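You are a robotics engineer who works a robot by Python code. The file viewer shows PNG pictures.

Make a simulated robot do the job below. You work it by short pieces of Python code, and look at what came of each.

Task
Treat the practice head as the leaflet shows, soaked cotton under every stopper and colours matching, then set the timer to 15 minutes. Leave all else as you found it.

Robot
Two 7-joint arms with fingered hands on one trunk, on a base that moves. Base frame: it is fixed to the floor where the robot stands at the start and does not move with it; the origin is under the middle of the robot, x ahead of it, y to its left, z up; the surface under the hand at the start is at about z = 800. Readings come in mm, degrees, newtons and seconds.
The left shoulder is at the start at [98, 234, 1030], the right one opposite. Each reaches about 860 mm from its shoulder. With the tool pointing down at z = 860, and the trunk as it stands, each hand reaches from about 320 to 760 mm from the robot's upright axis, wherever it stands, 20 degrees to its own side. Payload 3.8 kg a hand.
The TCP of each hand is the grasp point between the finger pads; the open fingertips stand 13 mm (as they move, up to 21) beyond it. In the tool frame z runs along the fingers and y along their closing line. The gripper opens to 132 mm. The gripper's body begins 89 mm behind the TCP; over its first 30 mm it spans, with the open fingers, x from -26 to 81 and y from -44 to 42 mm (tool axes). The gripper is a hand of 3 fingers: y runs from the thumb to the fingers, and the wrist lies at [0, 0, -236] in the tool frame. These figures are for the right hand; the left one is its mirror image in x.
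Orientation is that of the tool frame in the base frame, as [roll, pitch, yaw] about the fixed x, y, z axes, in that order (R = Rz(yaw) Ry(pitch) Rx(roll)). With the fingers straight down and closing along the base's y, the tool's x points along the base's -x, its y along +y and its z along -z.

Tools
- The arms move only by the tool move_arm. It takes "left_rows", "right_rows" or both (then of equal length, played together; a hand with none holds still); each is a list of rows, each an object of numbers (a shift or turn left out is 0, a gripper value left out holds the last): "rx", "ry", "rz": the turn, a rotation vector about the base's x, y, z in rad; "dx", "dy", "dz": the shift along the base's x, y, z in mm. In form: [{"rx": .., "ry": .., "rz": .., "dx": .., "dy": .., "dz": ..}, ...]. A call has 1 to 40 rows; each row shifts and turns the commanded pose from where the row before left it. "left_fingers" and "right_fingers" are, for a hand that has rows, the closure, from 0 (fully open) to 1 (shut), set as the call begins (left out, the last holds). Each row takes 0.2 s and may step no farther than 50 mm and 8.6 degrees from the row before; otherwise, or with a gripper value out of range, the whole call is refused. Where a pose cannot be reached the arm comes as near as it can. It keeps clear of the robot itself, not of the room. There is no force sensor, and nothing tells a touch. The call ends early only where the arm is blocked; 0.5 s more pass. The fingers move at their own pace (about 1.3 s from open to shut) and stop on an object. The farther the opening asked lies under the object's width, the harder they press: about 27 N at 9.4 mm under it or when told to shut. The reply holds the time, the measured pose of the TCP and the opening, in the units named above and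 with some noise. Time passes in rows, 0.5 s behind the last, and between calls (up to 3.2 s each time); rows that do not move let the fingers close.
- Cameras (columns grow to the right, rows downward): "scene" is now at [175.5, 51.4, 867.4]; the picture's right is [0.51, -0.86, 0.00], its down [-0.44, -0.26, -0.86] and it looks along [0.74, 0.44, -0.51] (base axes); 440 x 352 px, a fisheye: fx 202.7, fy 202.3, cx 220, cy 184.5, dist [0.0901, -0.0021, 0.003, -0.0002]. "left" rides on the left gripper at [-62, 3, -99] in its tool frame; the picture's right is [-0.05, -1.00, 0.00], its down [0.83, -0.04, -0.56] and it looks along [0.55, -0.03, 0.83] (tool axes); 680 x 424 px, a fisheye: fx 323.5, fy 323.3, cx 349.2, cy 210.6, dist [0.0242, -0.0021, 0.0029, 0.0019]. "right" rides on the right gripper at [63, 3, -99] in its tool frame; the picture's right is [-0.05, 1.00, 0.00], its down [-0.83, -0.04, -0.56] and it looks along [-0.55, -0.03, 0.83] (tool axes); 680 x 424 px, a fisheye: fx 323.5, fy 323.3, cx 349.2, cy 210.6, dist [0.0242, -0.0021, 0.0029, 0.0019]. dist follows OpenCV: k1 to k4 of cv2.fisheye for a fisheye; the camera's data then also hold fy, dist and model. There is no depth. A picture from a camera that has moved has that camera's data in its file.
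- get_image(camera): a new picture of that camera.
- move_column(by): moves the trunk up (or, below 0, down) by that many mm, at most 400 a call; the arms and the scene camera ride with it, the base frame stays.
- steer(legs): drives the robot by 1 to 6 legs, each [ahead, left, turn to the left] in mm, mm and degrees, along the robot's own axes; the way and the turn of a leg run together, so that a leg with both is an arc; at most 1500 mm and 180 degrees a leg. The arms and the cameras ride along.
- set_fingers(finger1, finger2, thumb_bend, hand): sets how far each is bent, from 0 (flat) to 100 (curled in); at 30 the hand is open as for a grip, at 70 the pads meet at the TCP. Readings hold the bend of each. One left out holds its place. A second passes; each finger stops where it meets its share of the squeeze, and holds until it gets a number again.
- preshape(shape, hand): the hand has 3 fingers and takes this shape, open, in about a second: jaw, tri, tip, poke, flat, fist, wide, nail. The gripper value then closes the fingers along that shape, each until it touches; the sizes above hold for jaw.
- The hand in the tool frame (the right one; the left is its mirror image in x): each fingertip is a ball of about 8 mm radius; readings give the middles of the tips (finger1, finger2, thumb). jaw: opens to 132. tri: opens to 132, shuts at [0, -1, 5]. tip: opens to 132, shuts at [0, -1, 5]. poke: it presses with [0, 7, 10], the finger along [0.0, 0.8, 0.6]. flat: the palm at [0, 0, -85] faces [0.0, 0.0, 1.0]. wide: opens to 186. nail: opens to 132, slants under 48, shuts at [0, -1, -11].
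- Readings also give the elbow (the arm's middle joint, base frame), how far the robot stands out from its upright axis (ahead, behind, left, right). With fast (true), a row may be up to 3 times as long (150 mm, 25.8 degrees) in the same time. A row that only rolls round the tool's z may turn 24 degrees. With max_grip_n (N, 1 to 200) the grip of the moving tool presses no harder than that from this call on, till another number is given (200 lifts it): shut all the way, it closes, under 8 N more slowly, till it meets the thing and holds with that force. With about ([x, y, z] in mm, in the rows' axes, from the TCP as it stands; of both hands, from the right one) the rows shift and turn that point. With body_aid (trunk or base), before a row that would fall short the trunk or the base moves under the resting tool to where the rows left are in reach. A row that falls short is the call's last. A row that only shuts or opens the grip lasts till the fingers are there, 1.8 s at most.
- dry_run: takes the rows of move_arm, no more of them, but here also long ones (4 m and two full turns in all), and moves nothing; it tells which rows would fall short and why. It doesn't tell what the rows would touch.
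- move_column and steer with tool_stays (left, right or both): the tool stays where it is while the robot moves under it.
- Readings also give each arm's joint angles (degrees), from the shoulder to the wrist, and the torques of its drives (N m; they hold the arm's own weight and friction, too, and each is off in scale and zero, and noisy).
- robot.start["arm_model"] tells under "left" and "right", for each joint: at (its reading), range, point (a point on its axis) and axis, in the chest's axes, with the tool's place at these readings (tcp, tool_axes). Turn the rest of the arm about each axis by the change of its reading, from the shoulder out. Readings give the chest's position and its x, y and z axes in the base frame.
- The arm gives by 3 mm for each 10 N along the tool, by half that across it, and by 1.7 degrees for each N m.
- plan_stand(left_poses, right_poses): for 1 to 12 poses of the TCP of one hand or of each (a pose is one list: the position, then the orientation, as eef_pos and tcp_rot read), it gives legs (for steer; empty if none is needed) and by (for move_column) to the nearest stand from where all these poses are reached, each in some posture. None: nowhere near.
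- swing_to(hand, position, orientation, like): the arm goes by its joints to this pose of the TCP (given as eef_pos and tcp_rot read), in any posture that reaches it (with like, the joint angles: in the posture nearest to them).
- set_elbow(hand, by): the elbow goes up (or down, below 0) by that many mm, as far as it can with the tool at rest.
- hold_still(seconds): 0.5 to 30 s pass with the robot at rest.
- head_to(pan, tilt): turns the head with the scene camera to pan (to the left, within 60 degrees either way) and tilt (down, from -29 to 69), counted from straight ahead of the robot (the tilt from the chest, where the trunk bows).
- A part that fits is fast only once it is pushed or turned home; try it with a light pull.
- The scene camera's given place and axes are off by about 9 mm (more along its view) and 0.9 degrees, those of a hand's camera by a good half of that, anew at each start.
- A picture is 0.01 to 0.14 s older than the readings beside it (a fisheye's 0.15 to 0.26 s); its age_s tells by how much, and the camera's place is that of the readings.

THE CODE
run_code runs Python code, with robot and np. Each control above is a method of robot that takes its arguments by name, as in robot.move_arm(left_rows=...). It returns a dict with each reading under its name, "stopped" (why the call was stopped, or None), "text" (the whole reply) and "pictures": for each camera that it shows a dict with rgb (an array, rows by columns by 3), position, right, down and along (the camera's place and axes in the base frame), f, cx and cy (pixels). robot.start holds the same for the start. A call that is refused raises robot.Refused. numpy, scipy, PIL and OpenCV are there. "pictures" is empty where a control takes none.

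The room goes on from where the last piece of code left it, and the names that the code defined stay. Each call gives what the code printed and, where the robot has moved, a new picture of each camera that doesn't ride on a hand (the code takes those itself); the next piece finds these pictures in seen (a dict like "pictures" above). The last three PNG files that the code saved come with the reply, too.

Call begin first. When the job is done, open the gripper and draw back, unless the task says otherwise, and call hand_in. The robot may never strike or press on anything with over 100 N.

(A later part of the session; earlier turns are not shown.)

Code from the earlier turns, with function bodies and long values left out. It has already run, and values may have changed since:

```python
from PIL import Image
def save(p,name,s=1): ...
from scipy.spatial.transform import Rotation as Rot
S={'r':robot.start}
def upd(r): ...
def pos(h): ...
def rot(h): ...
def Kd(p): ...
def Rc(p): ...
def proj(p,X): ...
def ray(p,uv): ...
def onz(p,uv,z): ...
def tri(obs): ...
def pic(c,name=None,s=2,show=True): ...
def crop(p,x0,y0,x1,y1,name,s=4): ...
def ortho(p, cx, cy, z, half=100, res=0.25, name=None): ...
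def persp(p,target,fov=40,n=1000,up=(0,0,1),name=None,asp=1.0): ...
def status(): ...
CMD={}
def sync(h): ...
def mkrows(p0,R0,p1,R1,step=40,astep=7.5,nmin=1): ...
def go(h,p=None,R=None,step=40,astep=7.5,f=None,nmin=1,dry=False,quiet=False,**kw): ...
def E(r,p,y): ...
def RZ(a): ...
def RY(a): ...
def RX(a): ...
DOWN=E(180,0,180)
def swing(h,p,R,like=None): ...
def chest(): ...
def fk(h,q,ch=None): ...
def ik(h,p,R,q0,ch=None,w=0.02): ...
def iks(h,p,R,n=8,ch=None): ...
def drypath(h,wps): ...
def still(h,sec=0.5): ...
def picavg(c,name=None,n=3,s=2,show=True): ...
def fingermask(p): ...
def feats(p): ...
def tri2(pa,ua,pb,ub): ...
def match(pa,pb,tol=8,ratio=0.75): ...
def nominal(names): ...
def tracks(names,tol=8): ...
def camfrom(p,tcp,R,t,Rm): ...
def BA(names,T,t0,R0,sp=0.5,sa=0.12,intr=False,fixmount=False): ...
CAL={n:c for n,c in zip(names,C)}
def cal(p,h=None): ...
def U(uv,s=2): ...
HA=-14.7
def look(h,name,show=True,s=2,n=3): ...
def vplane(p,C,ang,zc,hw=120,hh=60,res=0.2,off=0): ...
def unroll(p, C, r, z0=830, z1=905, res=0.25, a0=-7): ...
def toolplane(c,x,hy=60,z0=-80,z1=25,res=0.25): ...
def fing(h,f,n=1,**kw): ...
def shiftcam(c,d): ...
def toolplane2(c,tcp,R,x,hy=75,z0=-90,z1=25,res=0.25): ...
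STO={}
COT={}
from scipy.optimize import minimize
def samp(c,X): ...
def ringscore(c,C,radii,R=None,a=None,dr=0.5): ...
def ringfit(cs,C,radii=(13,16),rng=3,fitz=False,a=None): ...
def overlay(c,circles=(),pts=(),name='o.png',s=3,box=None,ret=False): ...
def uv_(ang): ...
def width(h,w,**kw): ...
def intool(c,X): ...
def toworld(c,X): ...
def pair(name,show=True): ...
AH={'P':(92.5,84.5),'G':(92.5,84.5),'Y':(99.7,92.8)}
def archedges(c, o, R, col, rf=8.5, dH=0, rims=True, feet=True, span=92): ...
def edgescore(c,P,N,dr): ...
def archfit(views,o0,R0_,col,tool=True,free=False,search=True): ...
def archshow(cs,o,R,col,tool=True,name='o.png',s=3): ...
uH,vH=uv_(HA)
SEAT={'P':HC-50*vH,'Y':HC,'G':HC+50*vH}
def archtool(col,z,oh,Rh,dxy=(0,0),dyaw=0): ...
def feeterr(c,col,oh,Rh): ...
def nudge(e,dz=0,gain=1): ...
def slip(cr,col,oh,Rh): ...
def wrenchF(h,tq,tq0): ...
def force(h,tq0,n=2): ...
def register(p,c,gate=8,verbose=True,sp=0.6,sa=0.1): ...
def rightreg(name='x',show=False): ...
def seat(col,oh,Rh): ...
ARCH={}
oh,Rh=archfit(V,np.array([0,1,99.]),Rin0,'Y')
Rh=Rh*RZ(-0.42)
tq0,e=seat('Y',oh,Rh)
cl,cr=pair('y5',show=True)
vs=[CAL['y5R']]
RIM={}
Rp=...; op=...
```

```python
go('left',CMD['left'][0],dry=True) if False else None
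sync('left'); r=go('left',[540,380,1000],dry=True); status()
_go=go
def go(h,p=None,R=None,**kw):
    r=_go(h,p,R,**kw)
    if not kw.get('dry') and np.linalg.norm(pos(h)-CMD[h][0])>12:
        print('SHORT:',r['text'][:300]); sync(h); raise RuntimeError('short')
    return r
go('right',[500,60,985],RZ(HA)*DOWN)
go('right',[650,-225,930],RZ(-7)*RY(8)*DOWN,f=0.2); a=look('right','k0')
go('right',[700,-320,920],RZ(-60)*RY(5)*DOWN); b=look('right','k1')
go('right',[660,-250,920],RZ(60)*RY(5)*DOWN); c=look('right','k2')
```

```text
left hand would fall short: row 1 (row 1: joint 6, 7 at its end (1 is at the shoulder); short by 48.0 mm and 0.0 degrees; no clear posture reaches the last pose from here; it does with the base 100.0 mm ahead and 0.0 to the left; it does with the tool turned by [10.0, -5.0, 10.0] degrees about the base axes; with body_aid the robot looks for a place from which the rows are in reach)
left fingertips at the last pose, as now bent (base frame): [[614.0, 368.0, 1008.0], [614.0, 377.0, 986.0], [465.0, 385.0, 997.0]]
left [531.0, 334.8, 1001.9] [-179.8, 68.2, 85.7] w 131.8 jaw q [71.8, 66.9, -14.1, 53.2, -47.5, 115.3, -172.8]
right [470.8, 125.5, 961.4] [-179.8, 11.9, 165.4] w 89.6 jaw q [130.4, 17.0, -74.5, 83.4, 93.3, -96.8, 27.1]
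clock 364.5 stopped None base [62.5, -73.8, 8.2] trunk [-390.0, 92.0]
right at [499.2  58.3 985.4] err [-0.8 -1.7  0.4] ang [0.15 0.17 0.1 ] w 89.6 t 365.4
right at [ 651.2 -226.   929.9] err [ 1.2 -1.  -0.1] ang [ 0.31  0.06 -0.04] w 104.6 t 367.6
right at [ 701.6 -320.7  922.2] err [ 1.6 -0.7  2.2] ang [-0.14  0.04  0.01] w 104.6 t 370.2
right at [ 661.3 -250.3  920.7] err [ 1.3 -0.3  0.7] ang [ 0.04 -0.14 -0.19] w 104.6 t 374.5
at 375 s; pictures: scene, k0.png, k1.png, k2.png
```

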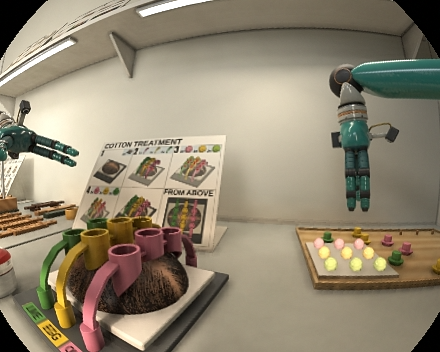

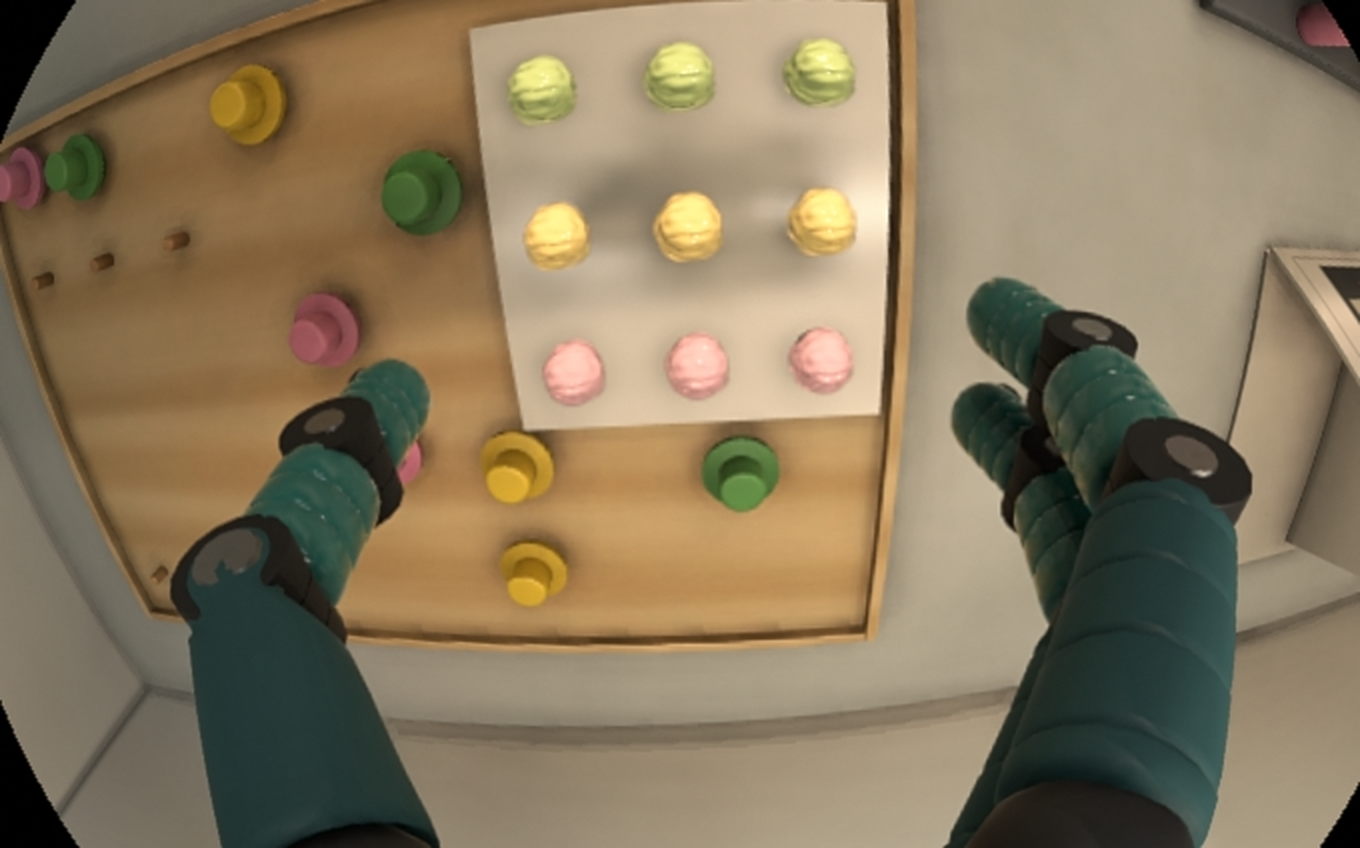

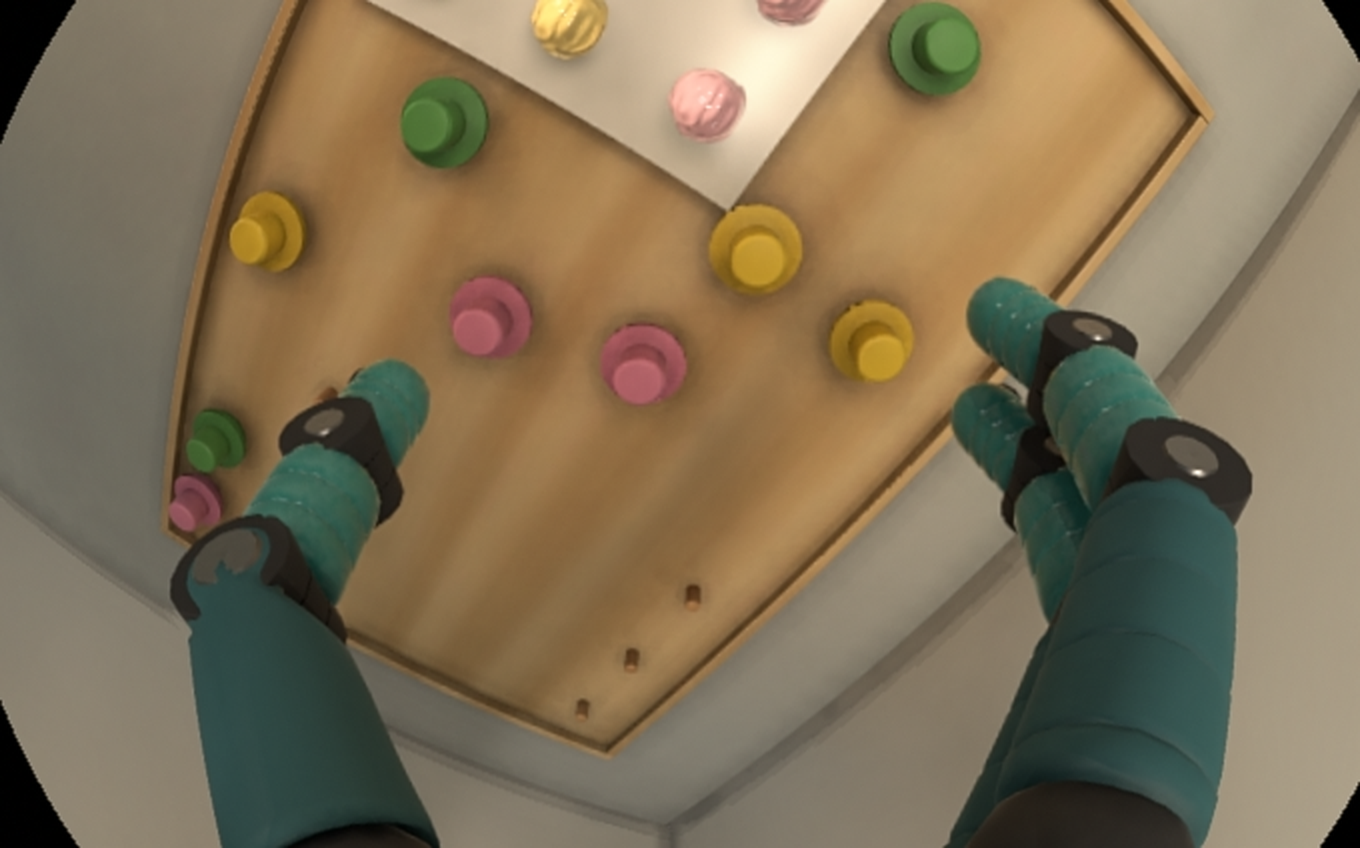

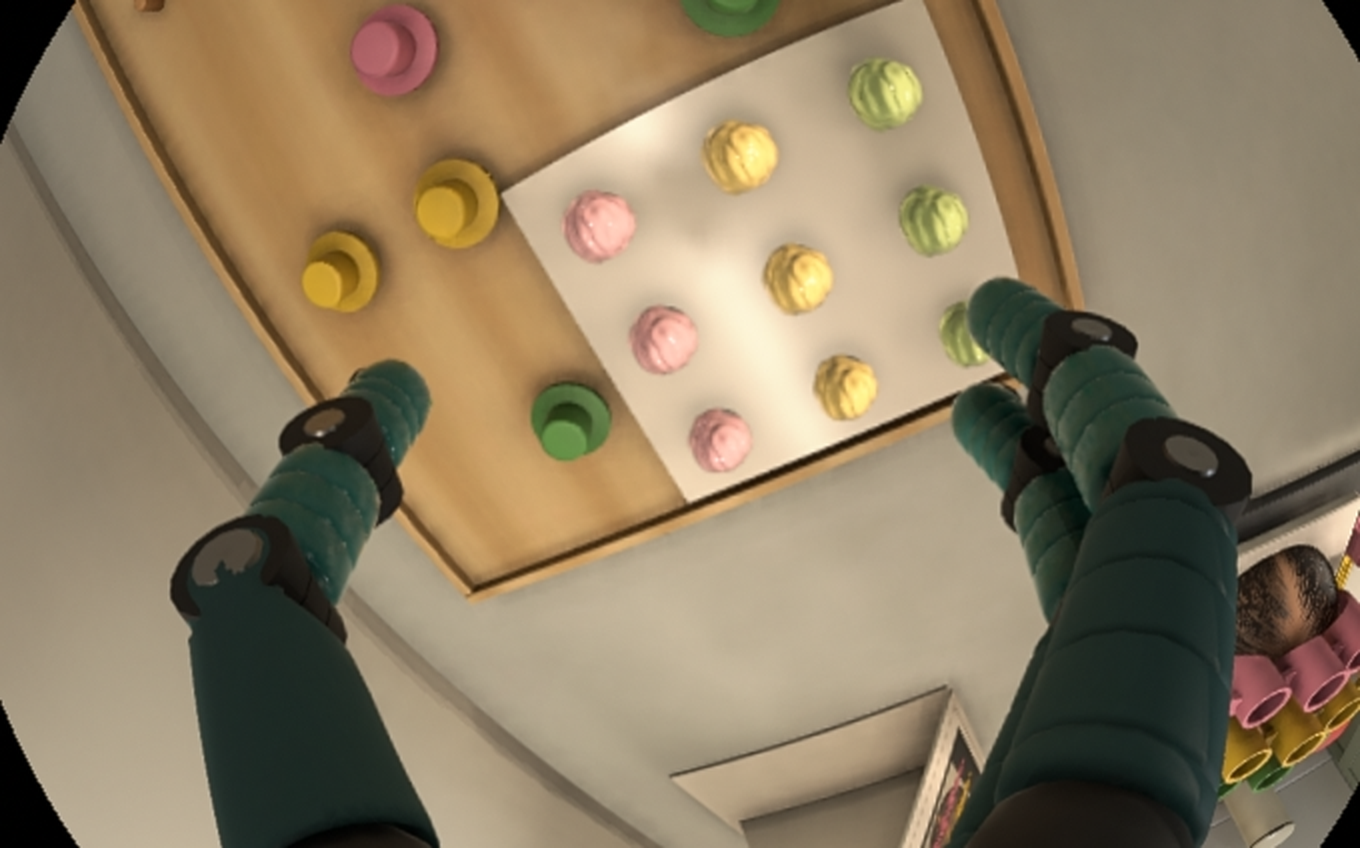

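```python
def sphscore(c,C,r,dr=0.6,a=None):
    d=C-c['position']; d/=np.linalg.norm(d); e1=np.cross(d,c['right']); e1/=np.linalg.norm(e1); e2=np.cross(d,e1)
    a=np.radians(np.arange(0,360,6.) if a is None else a); u_=np.outer(np.cos(a),e1)+np.outer(np.sin(a),e2)
    i=samp(c,C+u_*(r-dr*2));o=samp(c,C+u_*(r+dr*2))
    ch=lambda x:x/(x.sum(-1,keepdims=True)+10)*300
    return np.sqrt(np.linalg.norm(ch(i)-ch(o),axis=1)+1).mean()
def sphfit(cs,C,r=10.8,fitz=False,fitr=False,rng=1.5):
    cs=cs if isinstance(cs,list) else [cs]; C=np.array(C,float)
    f=lambda x:-sum(sphscore(c,C+[x[0],x[1],x[2] if fitz else 0],r+(x[3] if fitr else 0)) for c in cs)+1e-3*(x[2]**2+x[3]**2)
    g=np.arange(-rng,rng+.01,0.75); b=min((f([x,y,0,0]),x,y) for x in g for y in g); x0=np.array([b[1],b[2],0,0])
    s=minimize(f,x0,method='Nelder-Mead',options=dict(xatol=.03,fatol=1e-3,initial_simplex=np.r_[[x0],x0+0.5*np.eye(4)])); x=s.x
    return C+[x[0],x[1],x[2] if fitz else 0],r+(x[3] if fitr else 0)
for k in COT:
    X,r_=sphfit([CAL[n] for n in ['k0','k2','t0','t1'] if not(k=='g0' and n=='k2')],COT[k],fitz=True,fitr=True); print(k,X,round(r_,1),X-COT[k]); COT[k]=X
STO['Sy1']=tri([(CAL['k0'],U((508,482))),(CAL['k1'],U((757,260))),(CAL['k2'],U((440,210)))])[0]
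STO['Sy2']=tri([(CAL['k0'],U((527,586))),(CAL['k1'],U((880,358))),(CAL['k2'],U((323,285)))])[0]
def stopscore(c,C,zf=-14.5,rk=8.6,rf=15.5): return ringscore(c,C,(rk,))+ringscore(c,C+[0,0,zf],(rf,))
def stopfit(cs,C,free=False,fitz=False,rng=1.5):
    cs=cs if isinstance(cs,list) else [cs]; C=np.array(C,float)
    f=lambda x:-sum(stopscore(c,C+[x[0],x[1],x[2] if fitz else 0],*(np.array(SP)+(x[3:] if free else 0))) for c in cs)+1e-3*(x[2:]**2).sum()
    g=np.arange(-rng,rng+.01,0.75); b=min((f(np.array([x,y,0,0,0,0])),x,y) for x in g for y in g); x0=np.array([b[1],b[2],0,0,0,0])
    s=minimize(f,x0,method='Nelder-Mead',options=dict(xatol=.03,fatol=1e-3,maxfev=400,initial_simplex=np.r_[[x0],x0+0.5*np.eye(6)])); x=s.x
    return C+[x[0],x[1],x[2] if fitz else 0],np.array(SP)+(x[3:] if free else 0)
SP=[-14.5,8.8,15.5]
def visible(c,X):
    uv=proj(c,X)[0]; return 15<uv[0]<665 and 15<uv[1]<410 and fingermask(c)[int(uv[1]),int(uv[0])]>0 and np.linalg.norm(X-c['position'])<340
for k in STO:
    cs=[CAL[n] for n in ['k0','k1','k2','t0','t1','t2','t4'] if visible(CAL[n],STO[k])]
    X,sp=stopfit(cs,[STO[k][0],STO[k][1],828.3],free=True,fitz=True); print(k,len(cs),X,sp); STO[k]=X
overlay(CAL['k1'],[(STO[k],8.8) for k in STO]+[(STO[k]+[0,0,-14.5],15.5) for k in STO],s=3,box=(60,0,520,290))
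```

```text
g0 [ 592.48 -175.41  819.79] 11.2 [ 0.39 -0.48  0.07]
g1 [ 587.28 -220.12  819.67] 11.2 [ 0.32 -0.9   0.69]
g2 [ 581.94 -264.82  819.59] 11.3 [ 0.44 -0.33  0.3 ]
y0 [ 642.18 -181.46  819.83] 11.5 [ 0.05 -0.69  1.06]
y1 [ 636.84 -226.09  819.96] 11.5 [-0.05 -0.35  1.18]
y2 [ 631.53 -270.65  819.81] 11.5 [-0.1   0.09  0.33]
p0 [ 691.73 -187.37  820.12] 11.7 [-0.73 -0.89  1.33]
p1 [ 686.42 -232.03  820.16] 11.7 [ 0.08 -0.2  -0.29]
p2 [ 681.13 -276.67  820.05] 11.7 [ 0.29 -0.2   0.09]
Sy0 6 [ 550.11 -380.09  829.27] [-14.12   8.56  15.47]
Sp0 5 [ 645.53 -375.38  829.13] [-12.95   8.29  15.37]
Sp1 4 [ 702.61 -366.89  828.89] [-13.06   8.24  15.39]
Sg0 4 [ 605.45 -317.4   830.06] [-14.71   8.65  15.41]
Sg1 4 [ 536.15 -490.4   828.78] [-14.09   8.51  15.54]
Sp2 3 [ 523.58 -538.06  829.32] [-14.     8.63  15.46]
Sg2 4 [ 736.49 -223.2   829.75] [-13.79   8.37  15.39]
Sy1 4 [ 718.09 -311.66  829.81] [-13.32   8.24  15.44]
Sy2 3 [ 771.19 -321.11  829.93] [-13.32   8.28  15.43]
at 375 s; pictures: o.png
```

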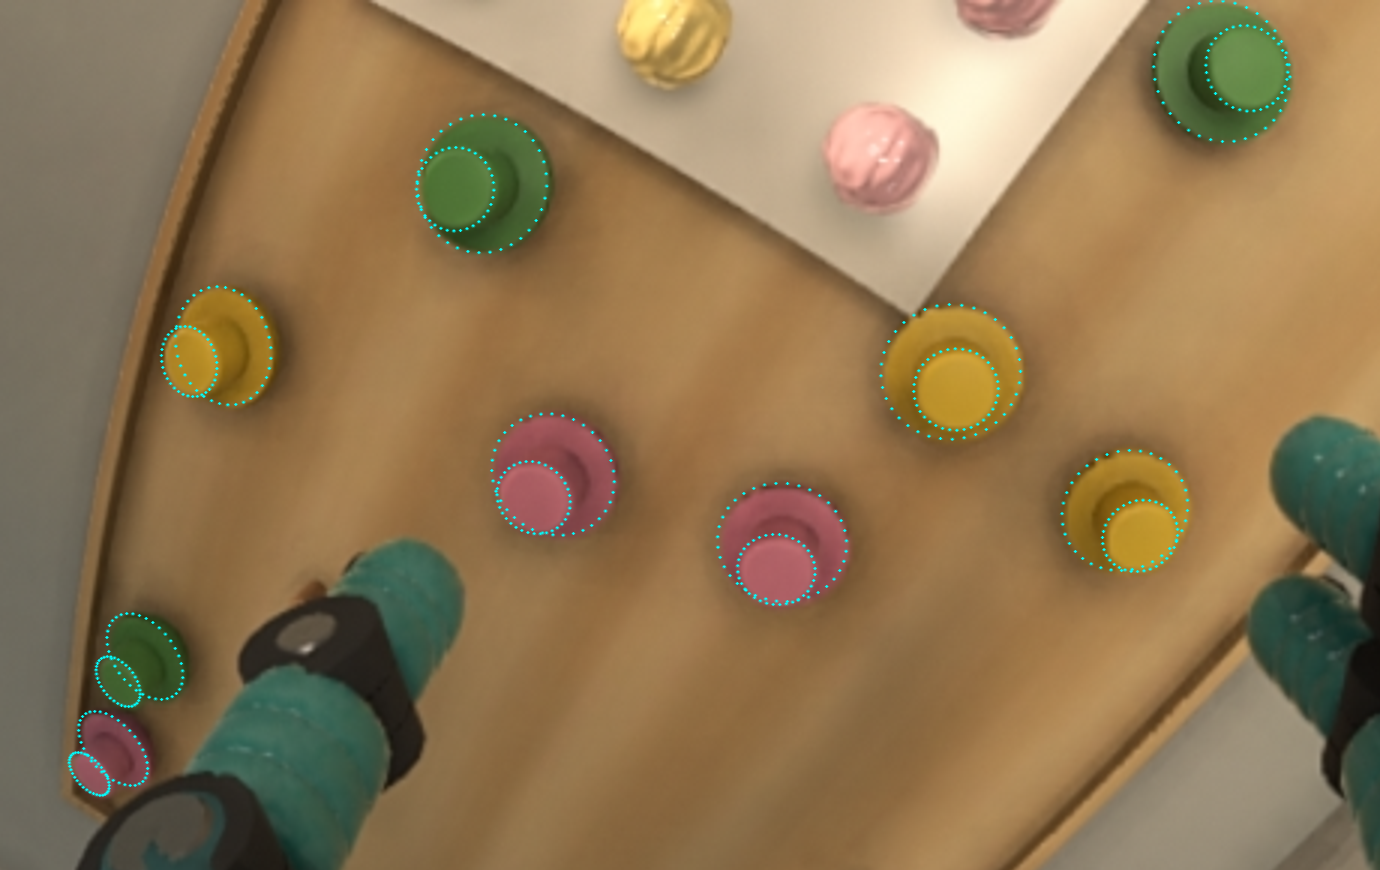

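```python
CMD['right'][0]=CMD['right'][0]+[1.0,-0.4,0.5]
def pickball(k,yaw=-7,show=False):
    u_,v_=uv_(yaw); R=RZ(yaw)*DOWN
    G=COT[k]-2.0*v_; G[2]=824.0
    go('right',G+[0,0,60],R,f=1-28/132,quiet=True)
    go('right',G+[0,0,24],step=15,quiet=True)
    c=look('right','x',show=False,n=2); X,_=sphfit(c,[*COT[k][:2],819.8],11.3); D=X-[*COT[k][:2],819.8]
    E_=c['tcp']-CMD['right'][0]
    print(k,'ball seen off',D,'arm err',E_)
    assert np.linalg.norm(D)<3
    go('right',G+0.7*D-0.5*E_,step=8,quiet=True)
    c=look('right','x',show=False,n=2); X,_=sphfit(c,X,11.3); print('before close, ball in tool',intool(c,X))
    fing('right',1,max_grip_n=3); still('right')
    go('right',CMD['right'][0]+[0,0,16],step=8,quiet=True)
    go('right',CMD['right'][0]+[0,0,50],step=25,quiet=True)
    c=look('right','x',show=show,n=2); X,_=sphfit(c,toworld(c,[0,2,4.3]),11.3,rng=3); B=intool(c,X); print('held',B,'w',S['r']['right_gripper_width'],S['r']['right_fingertips'])
    return c,X,B
c,X,B=pickball('p2')
def sphshow(c,X,r=11.3,**kw):
    d=X-c['position']; d/=np.linalg.norm(d); ax=np.cross([0,0,1],d); R=Rot.from_rotvec(ax/np.linalg.norm(ax)*np.arccos(d[2]))
    return (X,r,R)
overlay(c,[sphshow(c,X)],s=4,box=(200,80,500,300))
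```

```text
p2 ball seen off [ 1.02 -0.86  0.  ] arm err [-0.57 -1.11 -0.16]
before close, ball in tool [-1.32  1.54  6.8 ]
w 19.9 tips [[12.3, 13.4, 5.0], [-12.0, 14.5, 5.0], [0.5, -21.9, 3.8]] bend [66.0, 66.0, 62.0] 
held [-0.05 -0.97  4.3 ] w 18.9 [[11.6, 12.6, 5.5], [-11.8, 13.7, 4.8], [0.1, -19.6, 2.5]]
at 384 s; pictures: scene, o.png
```

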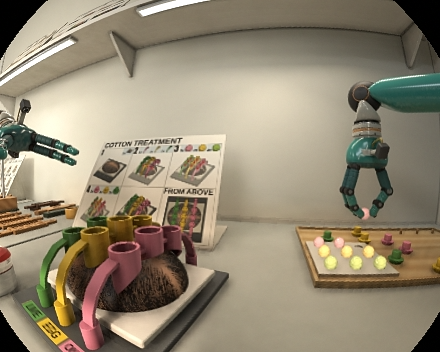

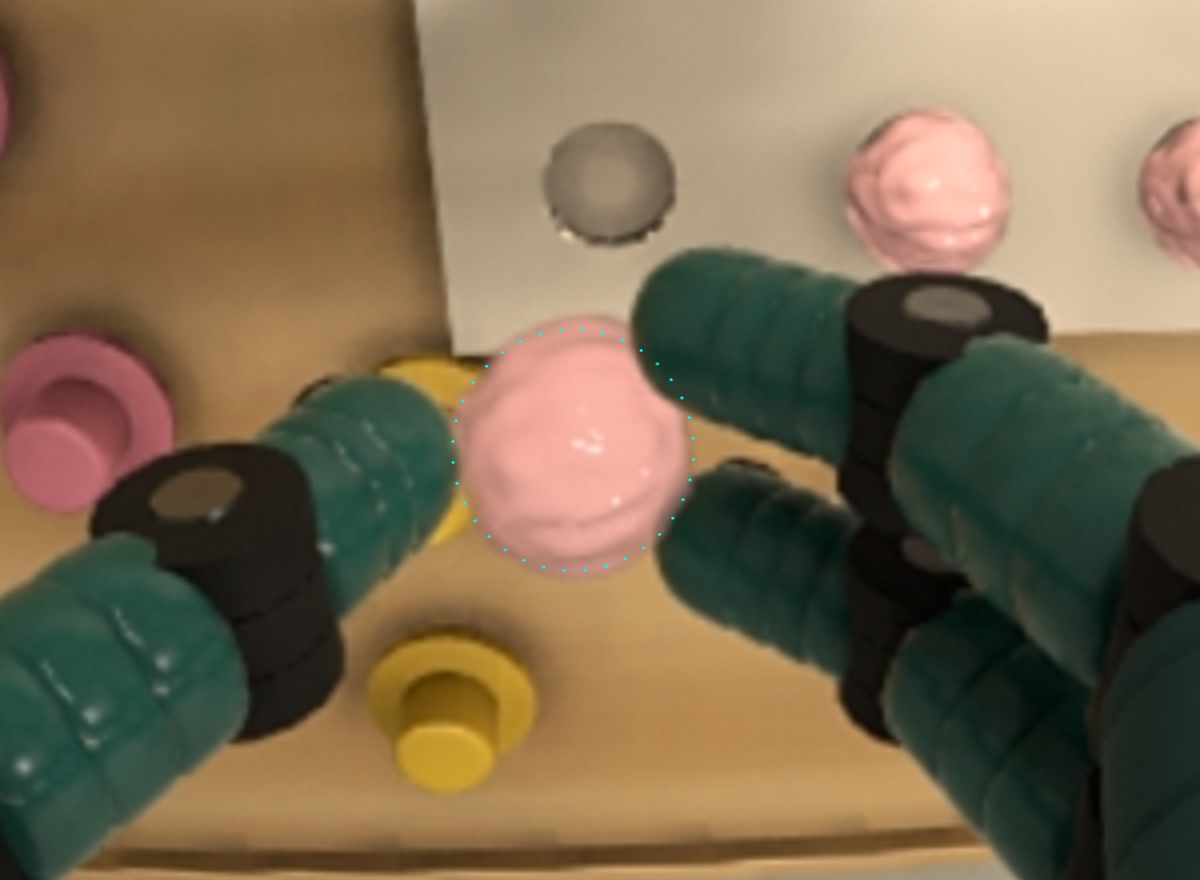

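```python
RH=RZ(HA)*DOWN
def overtube(k,B,dz):
    P=RIM[k]-RH.apply([B[0],B[1],0]); P[2]=RIM[k][2]+dz; return P
go('right',[560,-80,975],RH,step=35,quiet=True)
go('right',overtube('P0',B,60),RH,step=35)
cl,cr=pair('b0',show=False)
X,r_=sphfit([cl,cr],toworld(cr,B),11.3,fitz=True,fitr=True); print(intool(cr,X),r_)
a=overlay(cl,[sphshow(cl,X)],s=8,box=tuple(np.r_[proj(cl,X)[0]-[50,25],proj(cl,X)[0]+[50,50]].round().clip(0)),ret=True); Image.fromarray(a).save('a.png')
overlay(cr,[sphshow(cr,X)]+[(RIM[k],12.8) for k in RIM],s=4,box=(200,80,500,300))
```

```text
right at [443.3  88.  954.5] err [-2.5  -1.25 -0.88] ang [-0.12 -0.07  0.2 ] w 19.0 t 387.6
reg n 117 inl 91 med 0.32 d [-0.35 -0.15  0.26 -0.03 -0.03 -0.09]
reg n 152 inl 143 med 0.25 d [ 0.6   1.44  0.3  -0.05 -0.05 -0.03]
true tcp [444.24  89.42 955.14] [-179.98    0.01  165.56]
[-1.17 -1.4   4.76] 11.578383036505429
at 388 s; pictures: scene, a.png, o.png
```

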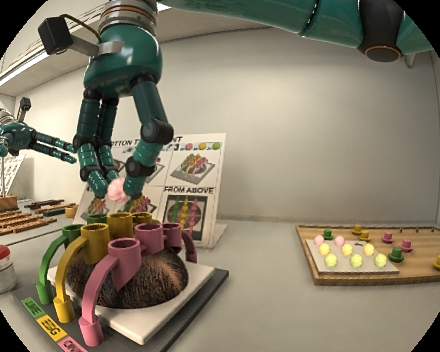

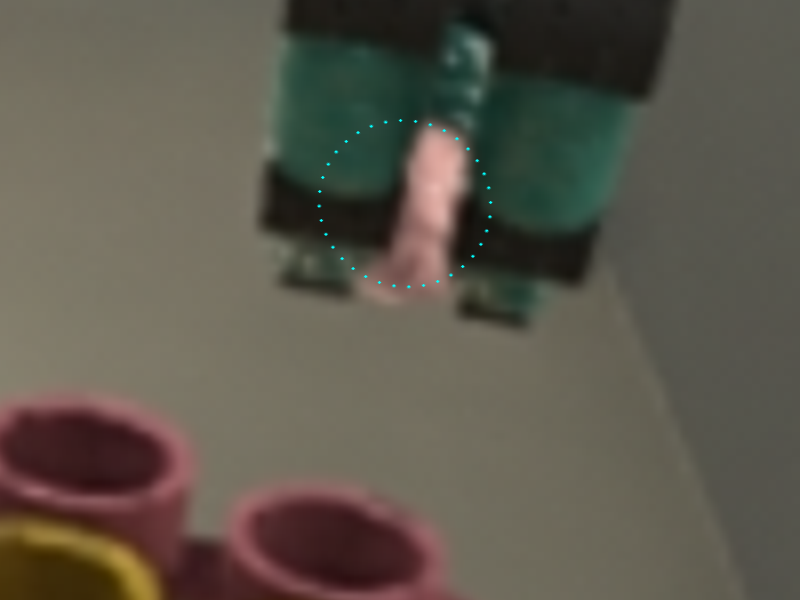

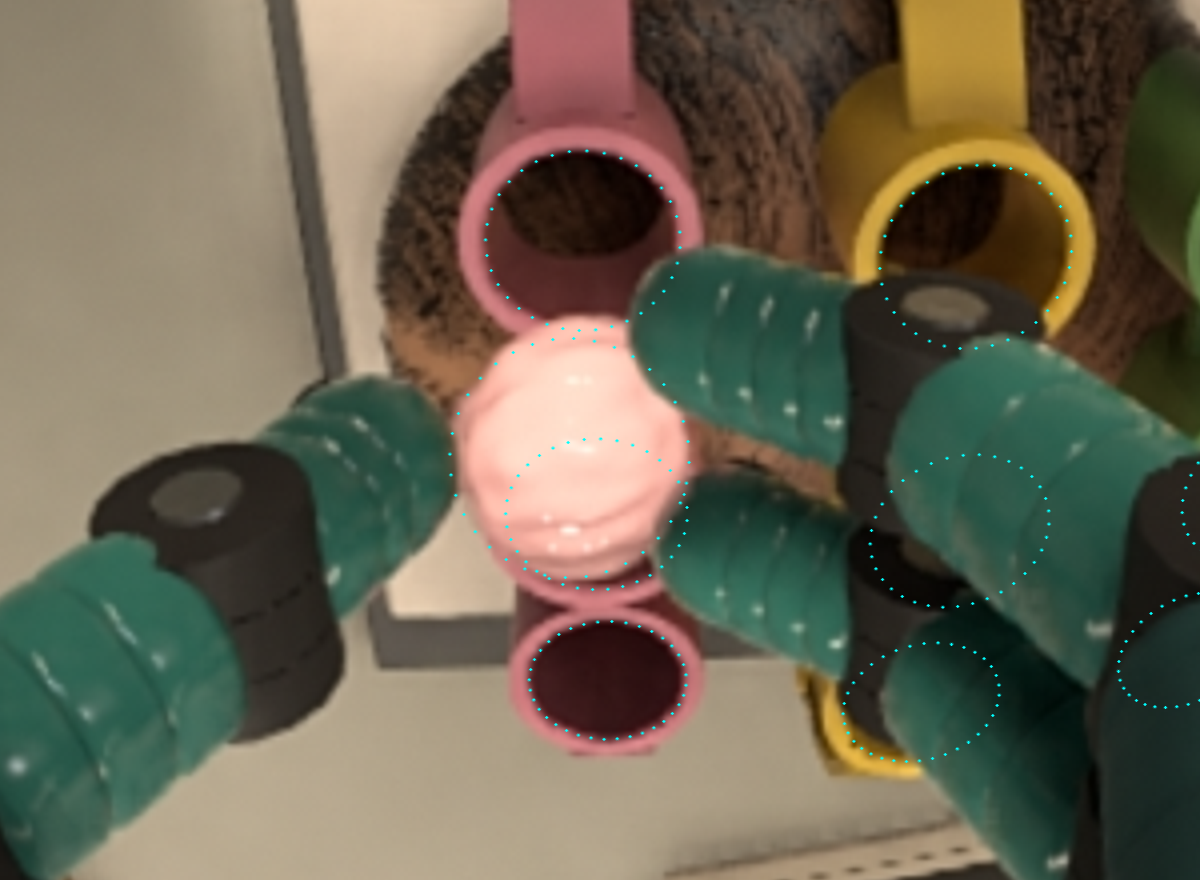

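```python
def centre(k,B,dz,tol=0.9,nmax=4,step=8):
    tgt=RIM[k]+[0,0,dz]
    for i in range(nmax):
        cr=rightreg(); X=toworld(cr,[B[0],B[1],0]); e=X-tgt; print('  ',k,'err',e)
        if np.hypot(*e[:2])<tol and abs(e[2])<1.3: break
        if i<nmax-1: go('right',CMD['right'][0]-e*([.75,.75,1] if i else 1),step=step,quiet=True)
    return cr,e
def placeball(k,B,show=False):
    B=[0,B[1]]
    go('right',overtube(k,B,32),RH,step=15,quiet=True)
    centre(k,B,22,tol=2,nmax=2)
    cr,e=centre(k,B,15)
    assert np.hypot(*e[:2])<1.8
    width('right',27); still('right')
    go('right',CMD['right'][0]+[0,0,20],step=10,quiet=True)
    go('right',RIM[k]+50*uH+[0,0,55],step=25,quiet=True)
    cr=rightreg(); uv=proj(cr,RIM[k])[0]
    if show: save(cr,'r.png',2)
    return cr
cr=placeball('P0',B,True)
```

```text
P0 err [-1.61 -0.01  9.21]
   P0 err [ 0.81 -0.43  0.61]
   P0 err [ 0.87 -0.5   7.6 ]
   P0 err [ 0.58 -0.49  0.73]
w 27.1 tips [[11.6, 20.5, 5.2], [-11.8, 21.8, 4.8], [0.0, -21.6, 4.0]] bend [63.0, 62.0, 61.0]
at 396 s; pictures: scene, r.png
```

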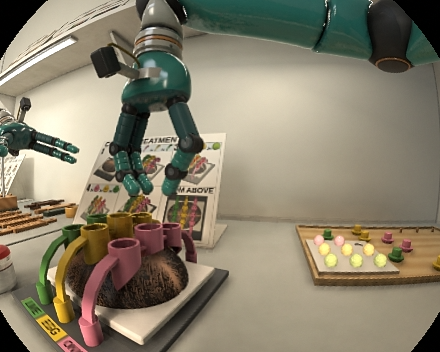

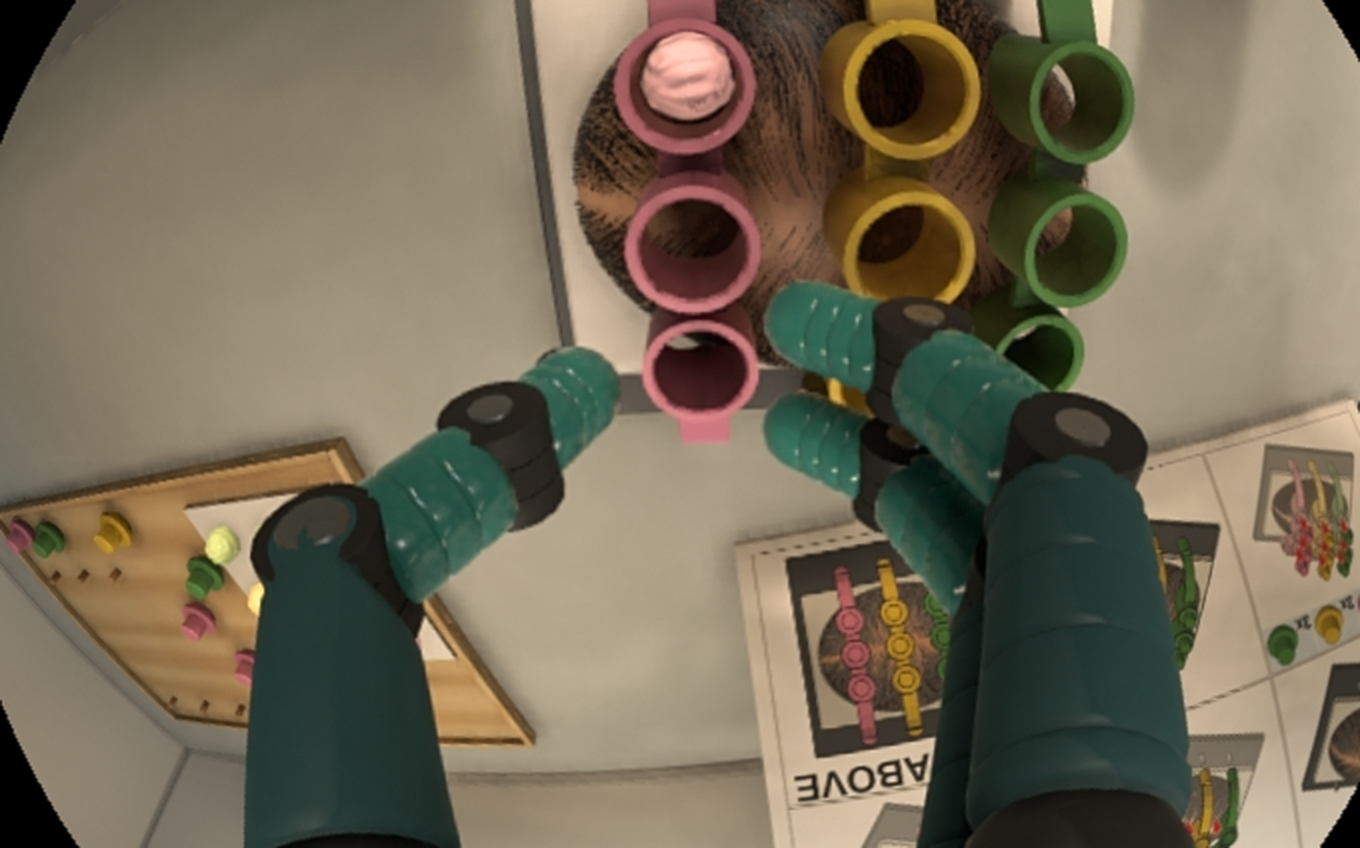

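```python
def pickball(k,yaw=-7,show=False):
    u_,v_=uv_(yaw); R=RZ(yaw)*DOWN
    G=COT[k]-1.0*v_; G[2]=824.3
    go('right',[540,-70,975],RZ(-10)*DOWN,quiet=True)
    go('right',G+[0,0,70],R,f=1-28/132,quiet=True)
    go('right',G+[0,0,24],step=15,quiet=True)
    c=look('right','x',show=False,n=2); X,_=sphfit(c,[*COT[k][:2],819.8],11.3); D=X-[*COT[k][:2],819.8]
    E_=c['tcp']-CMD['right'][0]
    assert np.linalg.norm(D)<3
    go('right',G+0.7*D-0.5*E_,step=8,quiet=True)
    c=look('right','x',show=False,n=2); X,_=sphfit(c,X,11.3); b=intool(c,X); print(k,'before close, ball in tool',b)
    e=b-[0,1,4.5]
    if np.abs(e).max()>1.6: go('right',CMD['right'][0]+0.7*R.apply(e),quiet=True)
    fing('right',1,max_grip_n=3); still('right')
    go('right',CMD['right'][0]+[0,0,16],step=8,quiet=True)
    go('right',CMD['right'][0]+[0,0,50],step=25,quiet=True)
    c=look('right','x',show=show,n=2); X,_=sphfit(c,toworld(c,[0,0.5,4.3]),11.3,rng=3); B=intool(c,X); w=S['r']['right_gripper_width']; print('held',B,'w',w)
    assert 14<w<23
    return c,X,B
def tile(c,X,half=60,s=4):
    uv=proj(c,X)[0]; x0=int(np.clip(uv[0]-half,0,680-2*half)); y0=int(np.clip(uv[1]-half,0,424-2*half))
    return np.array(Image.fromarray(c['rgb'][y0:y0+2*half,x0:x0+2*half]).resize((2*half*s,2*half*s),Image.BICUBIC))
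def doball(k,t):
    c,X,B=pickball(k); a=overlay(c,[sphshow(c,X)],s=4,box=(285,132,405,252),ret=True)
    go('right',[560,-80,975],RH,step=35,quiet=True)
    go('right',overtube(t,B,60)*[1,1,0]+[0,0,965],RH,step=35,quiet=True)
    cr=rightreg(); X,_=sphfit(cr,toworld(cr,B),11.3,rng=1.5); B2=intool(cr,X); print('at head',B2,S['r']['right_gripper_width'])
    assert 14<S['r']['right_gripper_width']<23
    cr=placeball(t,B2 if abs(B2[1]-B[1])>1.2 else B); save(cr,'r.png',2)
    return np.concatenate([a,tile(cr,RIM[t])],0)
ims=[doball('p1','P1'),doball('p0','P2')]
Image.fromarray(np.concatenate(ims,1)).save('a.png')
```

```text
p1 before close, ball in tool [-0.15  0.25  5.41]
w 16.4 tips [[11.9, 17.5, 5.1], [-12.3, 15.5, 4.7], [0.2, -18.1, 5.8]] bend [65.0, 65.0, 65.0] 
held [1.87 1.61 4.31] w 17.0
at head [0.83 1.48 4.3 ] 17.0
   P1 err [-0.38 -1.65  8.96]
   P1 err [ 1.32 -0.35 -0.03]
   P1 err [ 1.27 -0.3   7.18]
   P1 err [-0.3   0.92  0.51]
   P1 err [-0.92 -0.45  0.5 ]
   P1 err [-0.32  0.77 -0.58]
w 25.1 tips [[11.8, 21.1, 4.9], [-12.6, 20.7, 5.0], [0.1, -22.4, 4.1]] bend [62.0, 62.0, 63.0] 
p0 before close, ball in tool [-1.82  1.95  6.93]
right at [ 692.7 -189.4  827. ] err [-0.62 -1.65  4.64] ang [ 0.02  0.2  -0.2 ] w 28.2 t 426.0
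w 17.6 tips [[12.0, 16.2, 4.9], [-12.6, 15.7, 5.0], [0.2, -19.7, 5.6]] bend [65.0, 65.0, 64.0] 
held [1.06 0.72 4.3 ] w 17.5
at head [0.69 0.63 4.3 ] 17.4
   P2 err [ 0.06 -0.94  9.58]
   P2 err [0.31 0.61 0.31]
   P2 err [0.42 0.5  7.49]
   P2 err [-0.22 -0.58 -0.69]
w 25.9 tips [[11.9, 20.7, 5.2], [-12.2, 20.3, 4.9], [-0.1, -23.4, 4.6]] bend [62.0, 63.0, 62.0]
at 441 s; pictures: scene, r.png, a.png
```

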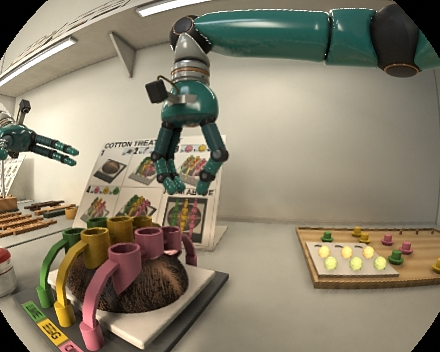

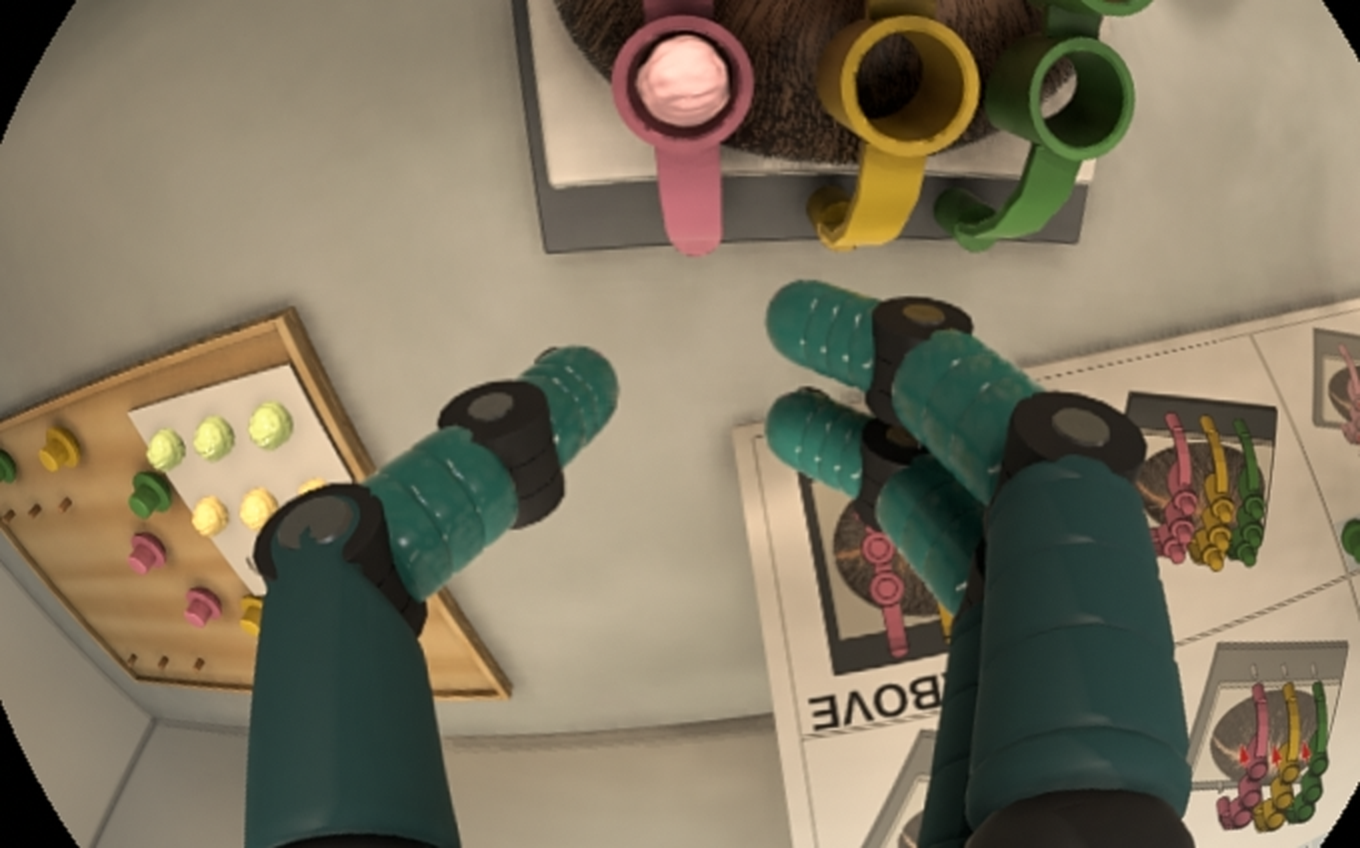

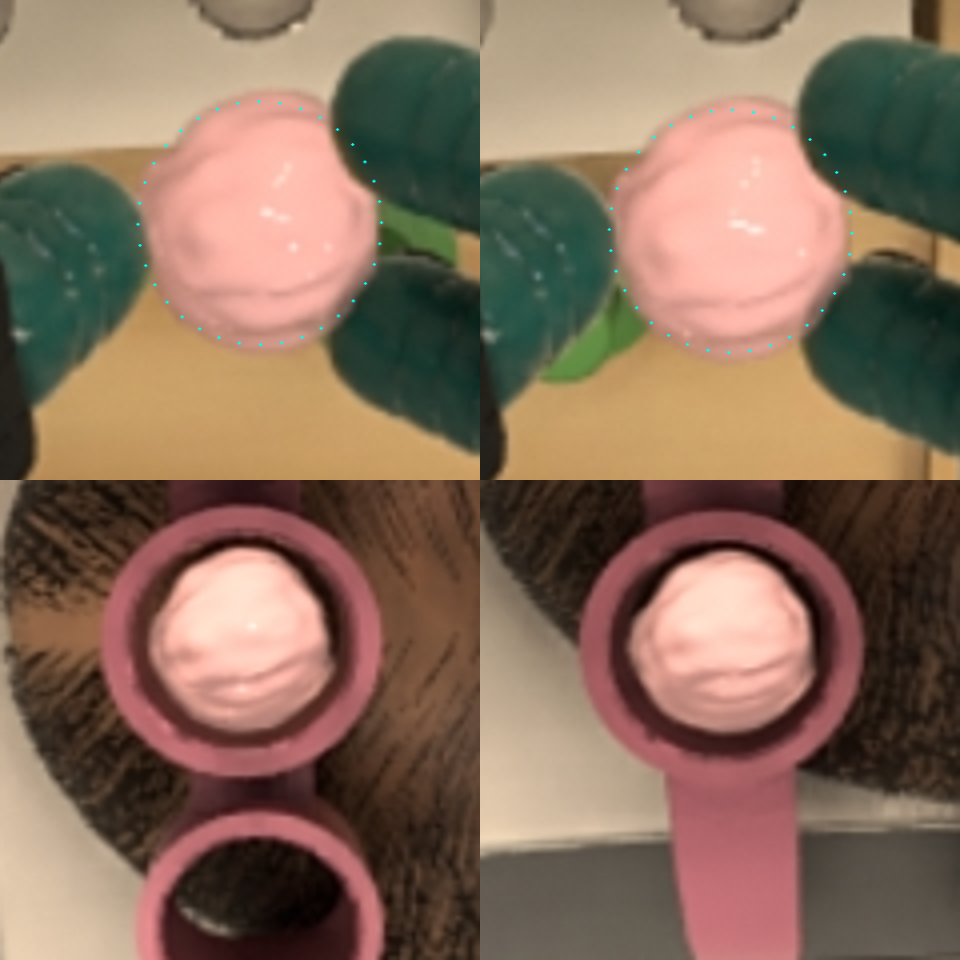

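```python
def pickball(k,yaw=-7,show=False):
    u_,v_=uv_(yaw); R=RZ(yaw)*DOWN
    G=COT[k]-1.0*v_; G[2]=827.3
    go('right',[540,-70,975],RZ(-10)*DOWN,quiet=True)
    go('right',G+[0,0,70],R,f=1-28/132,quiet=True)
    go('right',G+[0,0,24],step=15,quiet=True)
    c=look('right','x',show=False,n=2); X,_=sphfit(c,[*COT[k][:2],819.8],11.3); D=X-[*COT[k][:2],819.8]
    E_=c['tcp']-CMD['right'][0]
    assert np.linalg.norm(D)<3
    go('right',G+0.7*D-0.5*E_,step=8,quiet=True)
    c=look('right','x',show=False,n=2); X,_=sphfit(c,X,11.3); b=intool(c,X); print(k,'before close, ball in tool',b)
    e=(b-[0,1,7.3])*[1,1,0]
    if np.abs(e).max()>1.8: go('right',CMD['right'][0]+0.7*R.apply(e),quiet=True)
    fing('right',1,max_grip_n=3); still('right')
    go('right',CMD['right'][0]+[0,0,16],step=8,quiet=True)
    go('right',CMD['right'][0]+[0,0,50],step=25,quiet=True)
    c=look('right','x',show=show,n=2); X,_=sphfit(c,toworld(c,[0,0.5,4.3]),11.3,rng=3); B=intool(c,X); w=S['r']['right_gripper_width']; print('held',B,'w',w)
    assert 14<w<23
    return c,X,B
ims=[doball('y2','Y0'),doball('y1','Y1'),doball('y0','Y2')]
Image.fromarray(np.concatenate(ims,1)).save('a.png')
```

```text
y2 before close, ball in tool [-0.26  1.6   8.07]
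w 13.3 tips [[12.0, 15.3, 5.4], [-11.4, 14.8, 6.1], [0.0, -16.9, 4.6]] bend [65.0, 66.0, 66.0] 
held [2.29 2.12 4.3 ] w 13.5
Traceback (most recent call last):
  File "code66", line 21, in <module>
    ims=[doball('y2','Y0'),doball('y1','Y1'),doball('y0','Y2')]
         ~~~~~~^^^^^^^^^^^
  File "code65", line 25, in doball
    c,X,B=pickball(k); a=overlay(c,[sphshow(c,X)],s=4,box=(285,132,405,252),ret=True)
          ~~~~~~~~^^^
  File "code66", line 19, in pickball
    assert 14<w<23
           ^^^^^^^
AssertionError
at 451 s; pictures: scene
```

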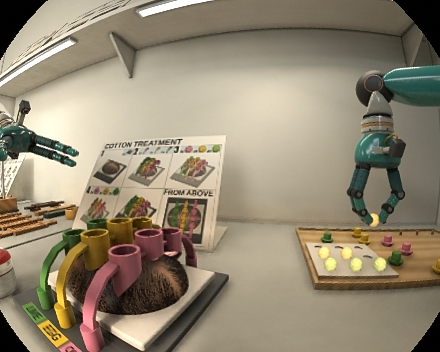

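```python
c=look('right','x',show=False); X,_=sphfit(c,toworld(c,[0,1.5,7]),11.3,rng=3); print(intool(c,X),S['r']['right_gripper_width'],S['r']['right_fingertips'])
overlay(c,[sphshow(c,X)],s=4,box=(200,80,500,300))
```

```text
[0.68 2.08 7.  ] 13.5 [[12.0, 15.3, 5.4], [-12.6, 15.3, 4.7], [0.0, -16.9, 4.6]]
at 451 s; pictures: scene, o.png
```

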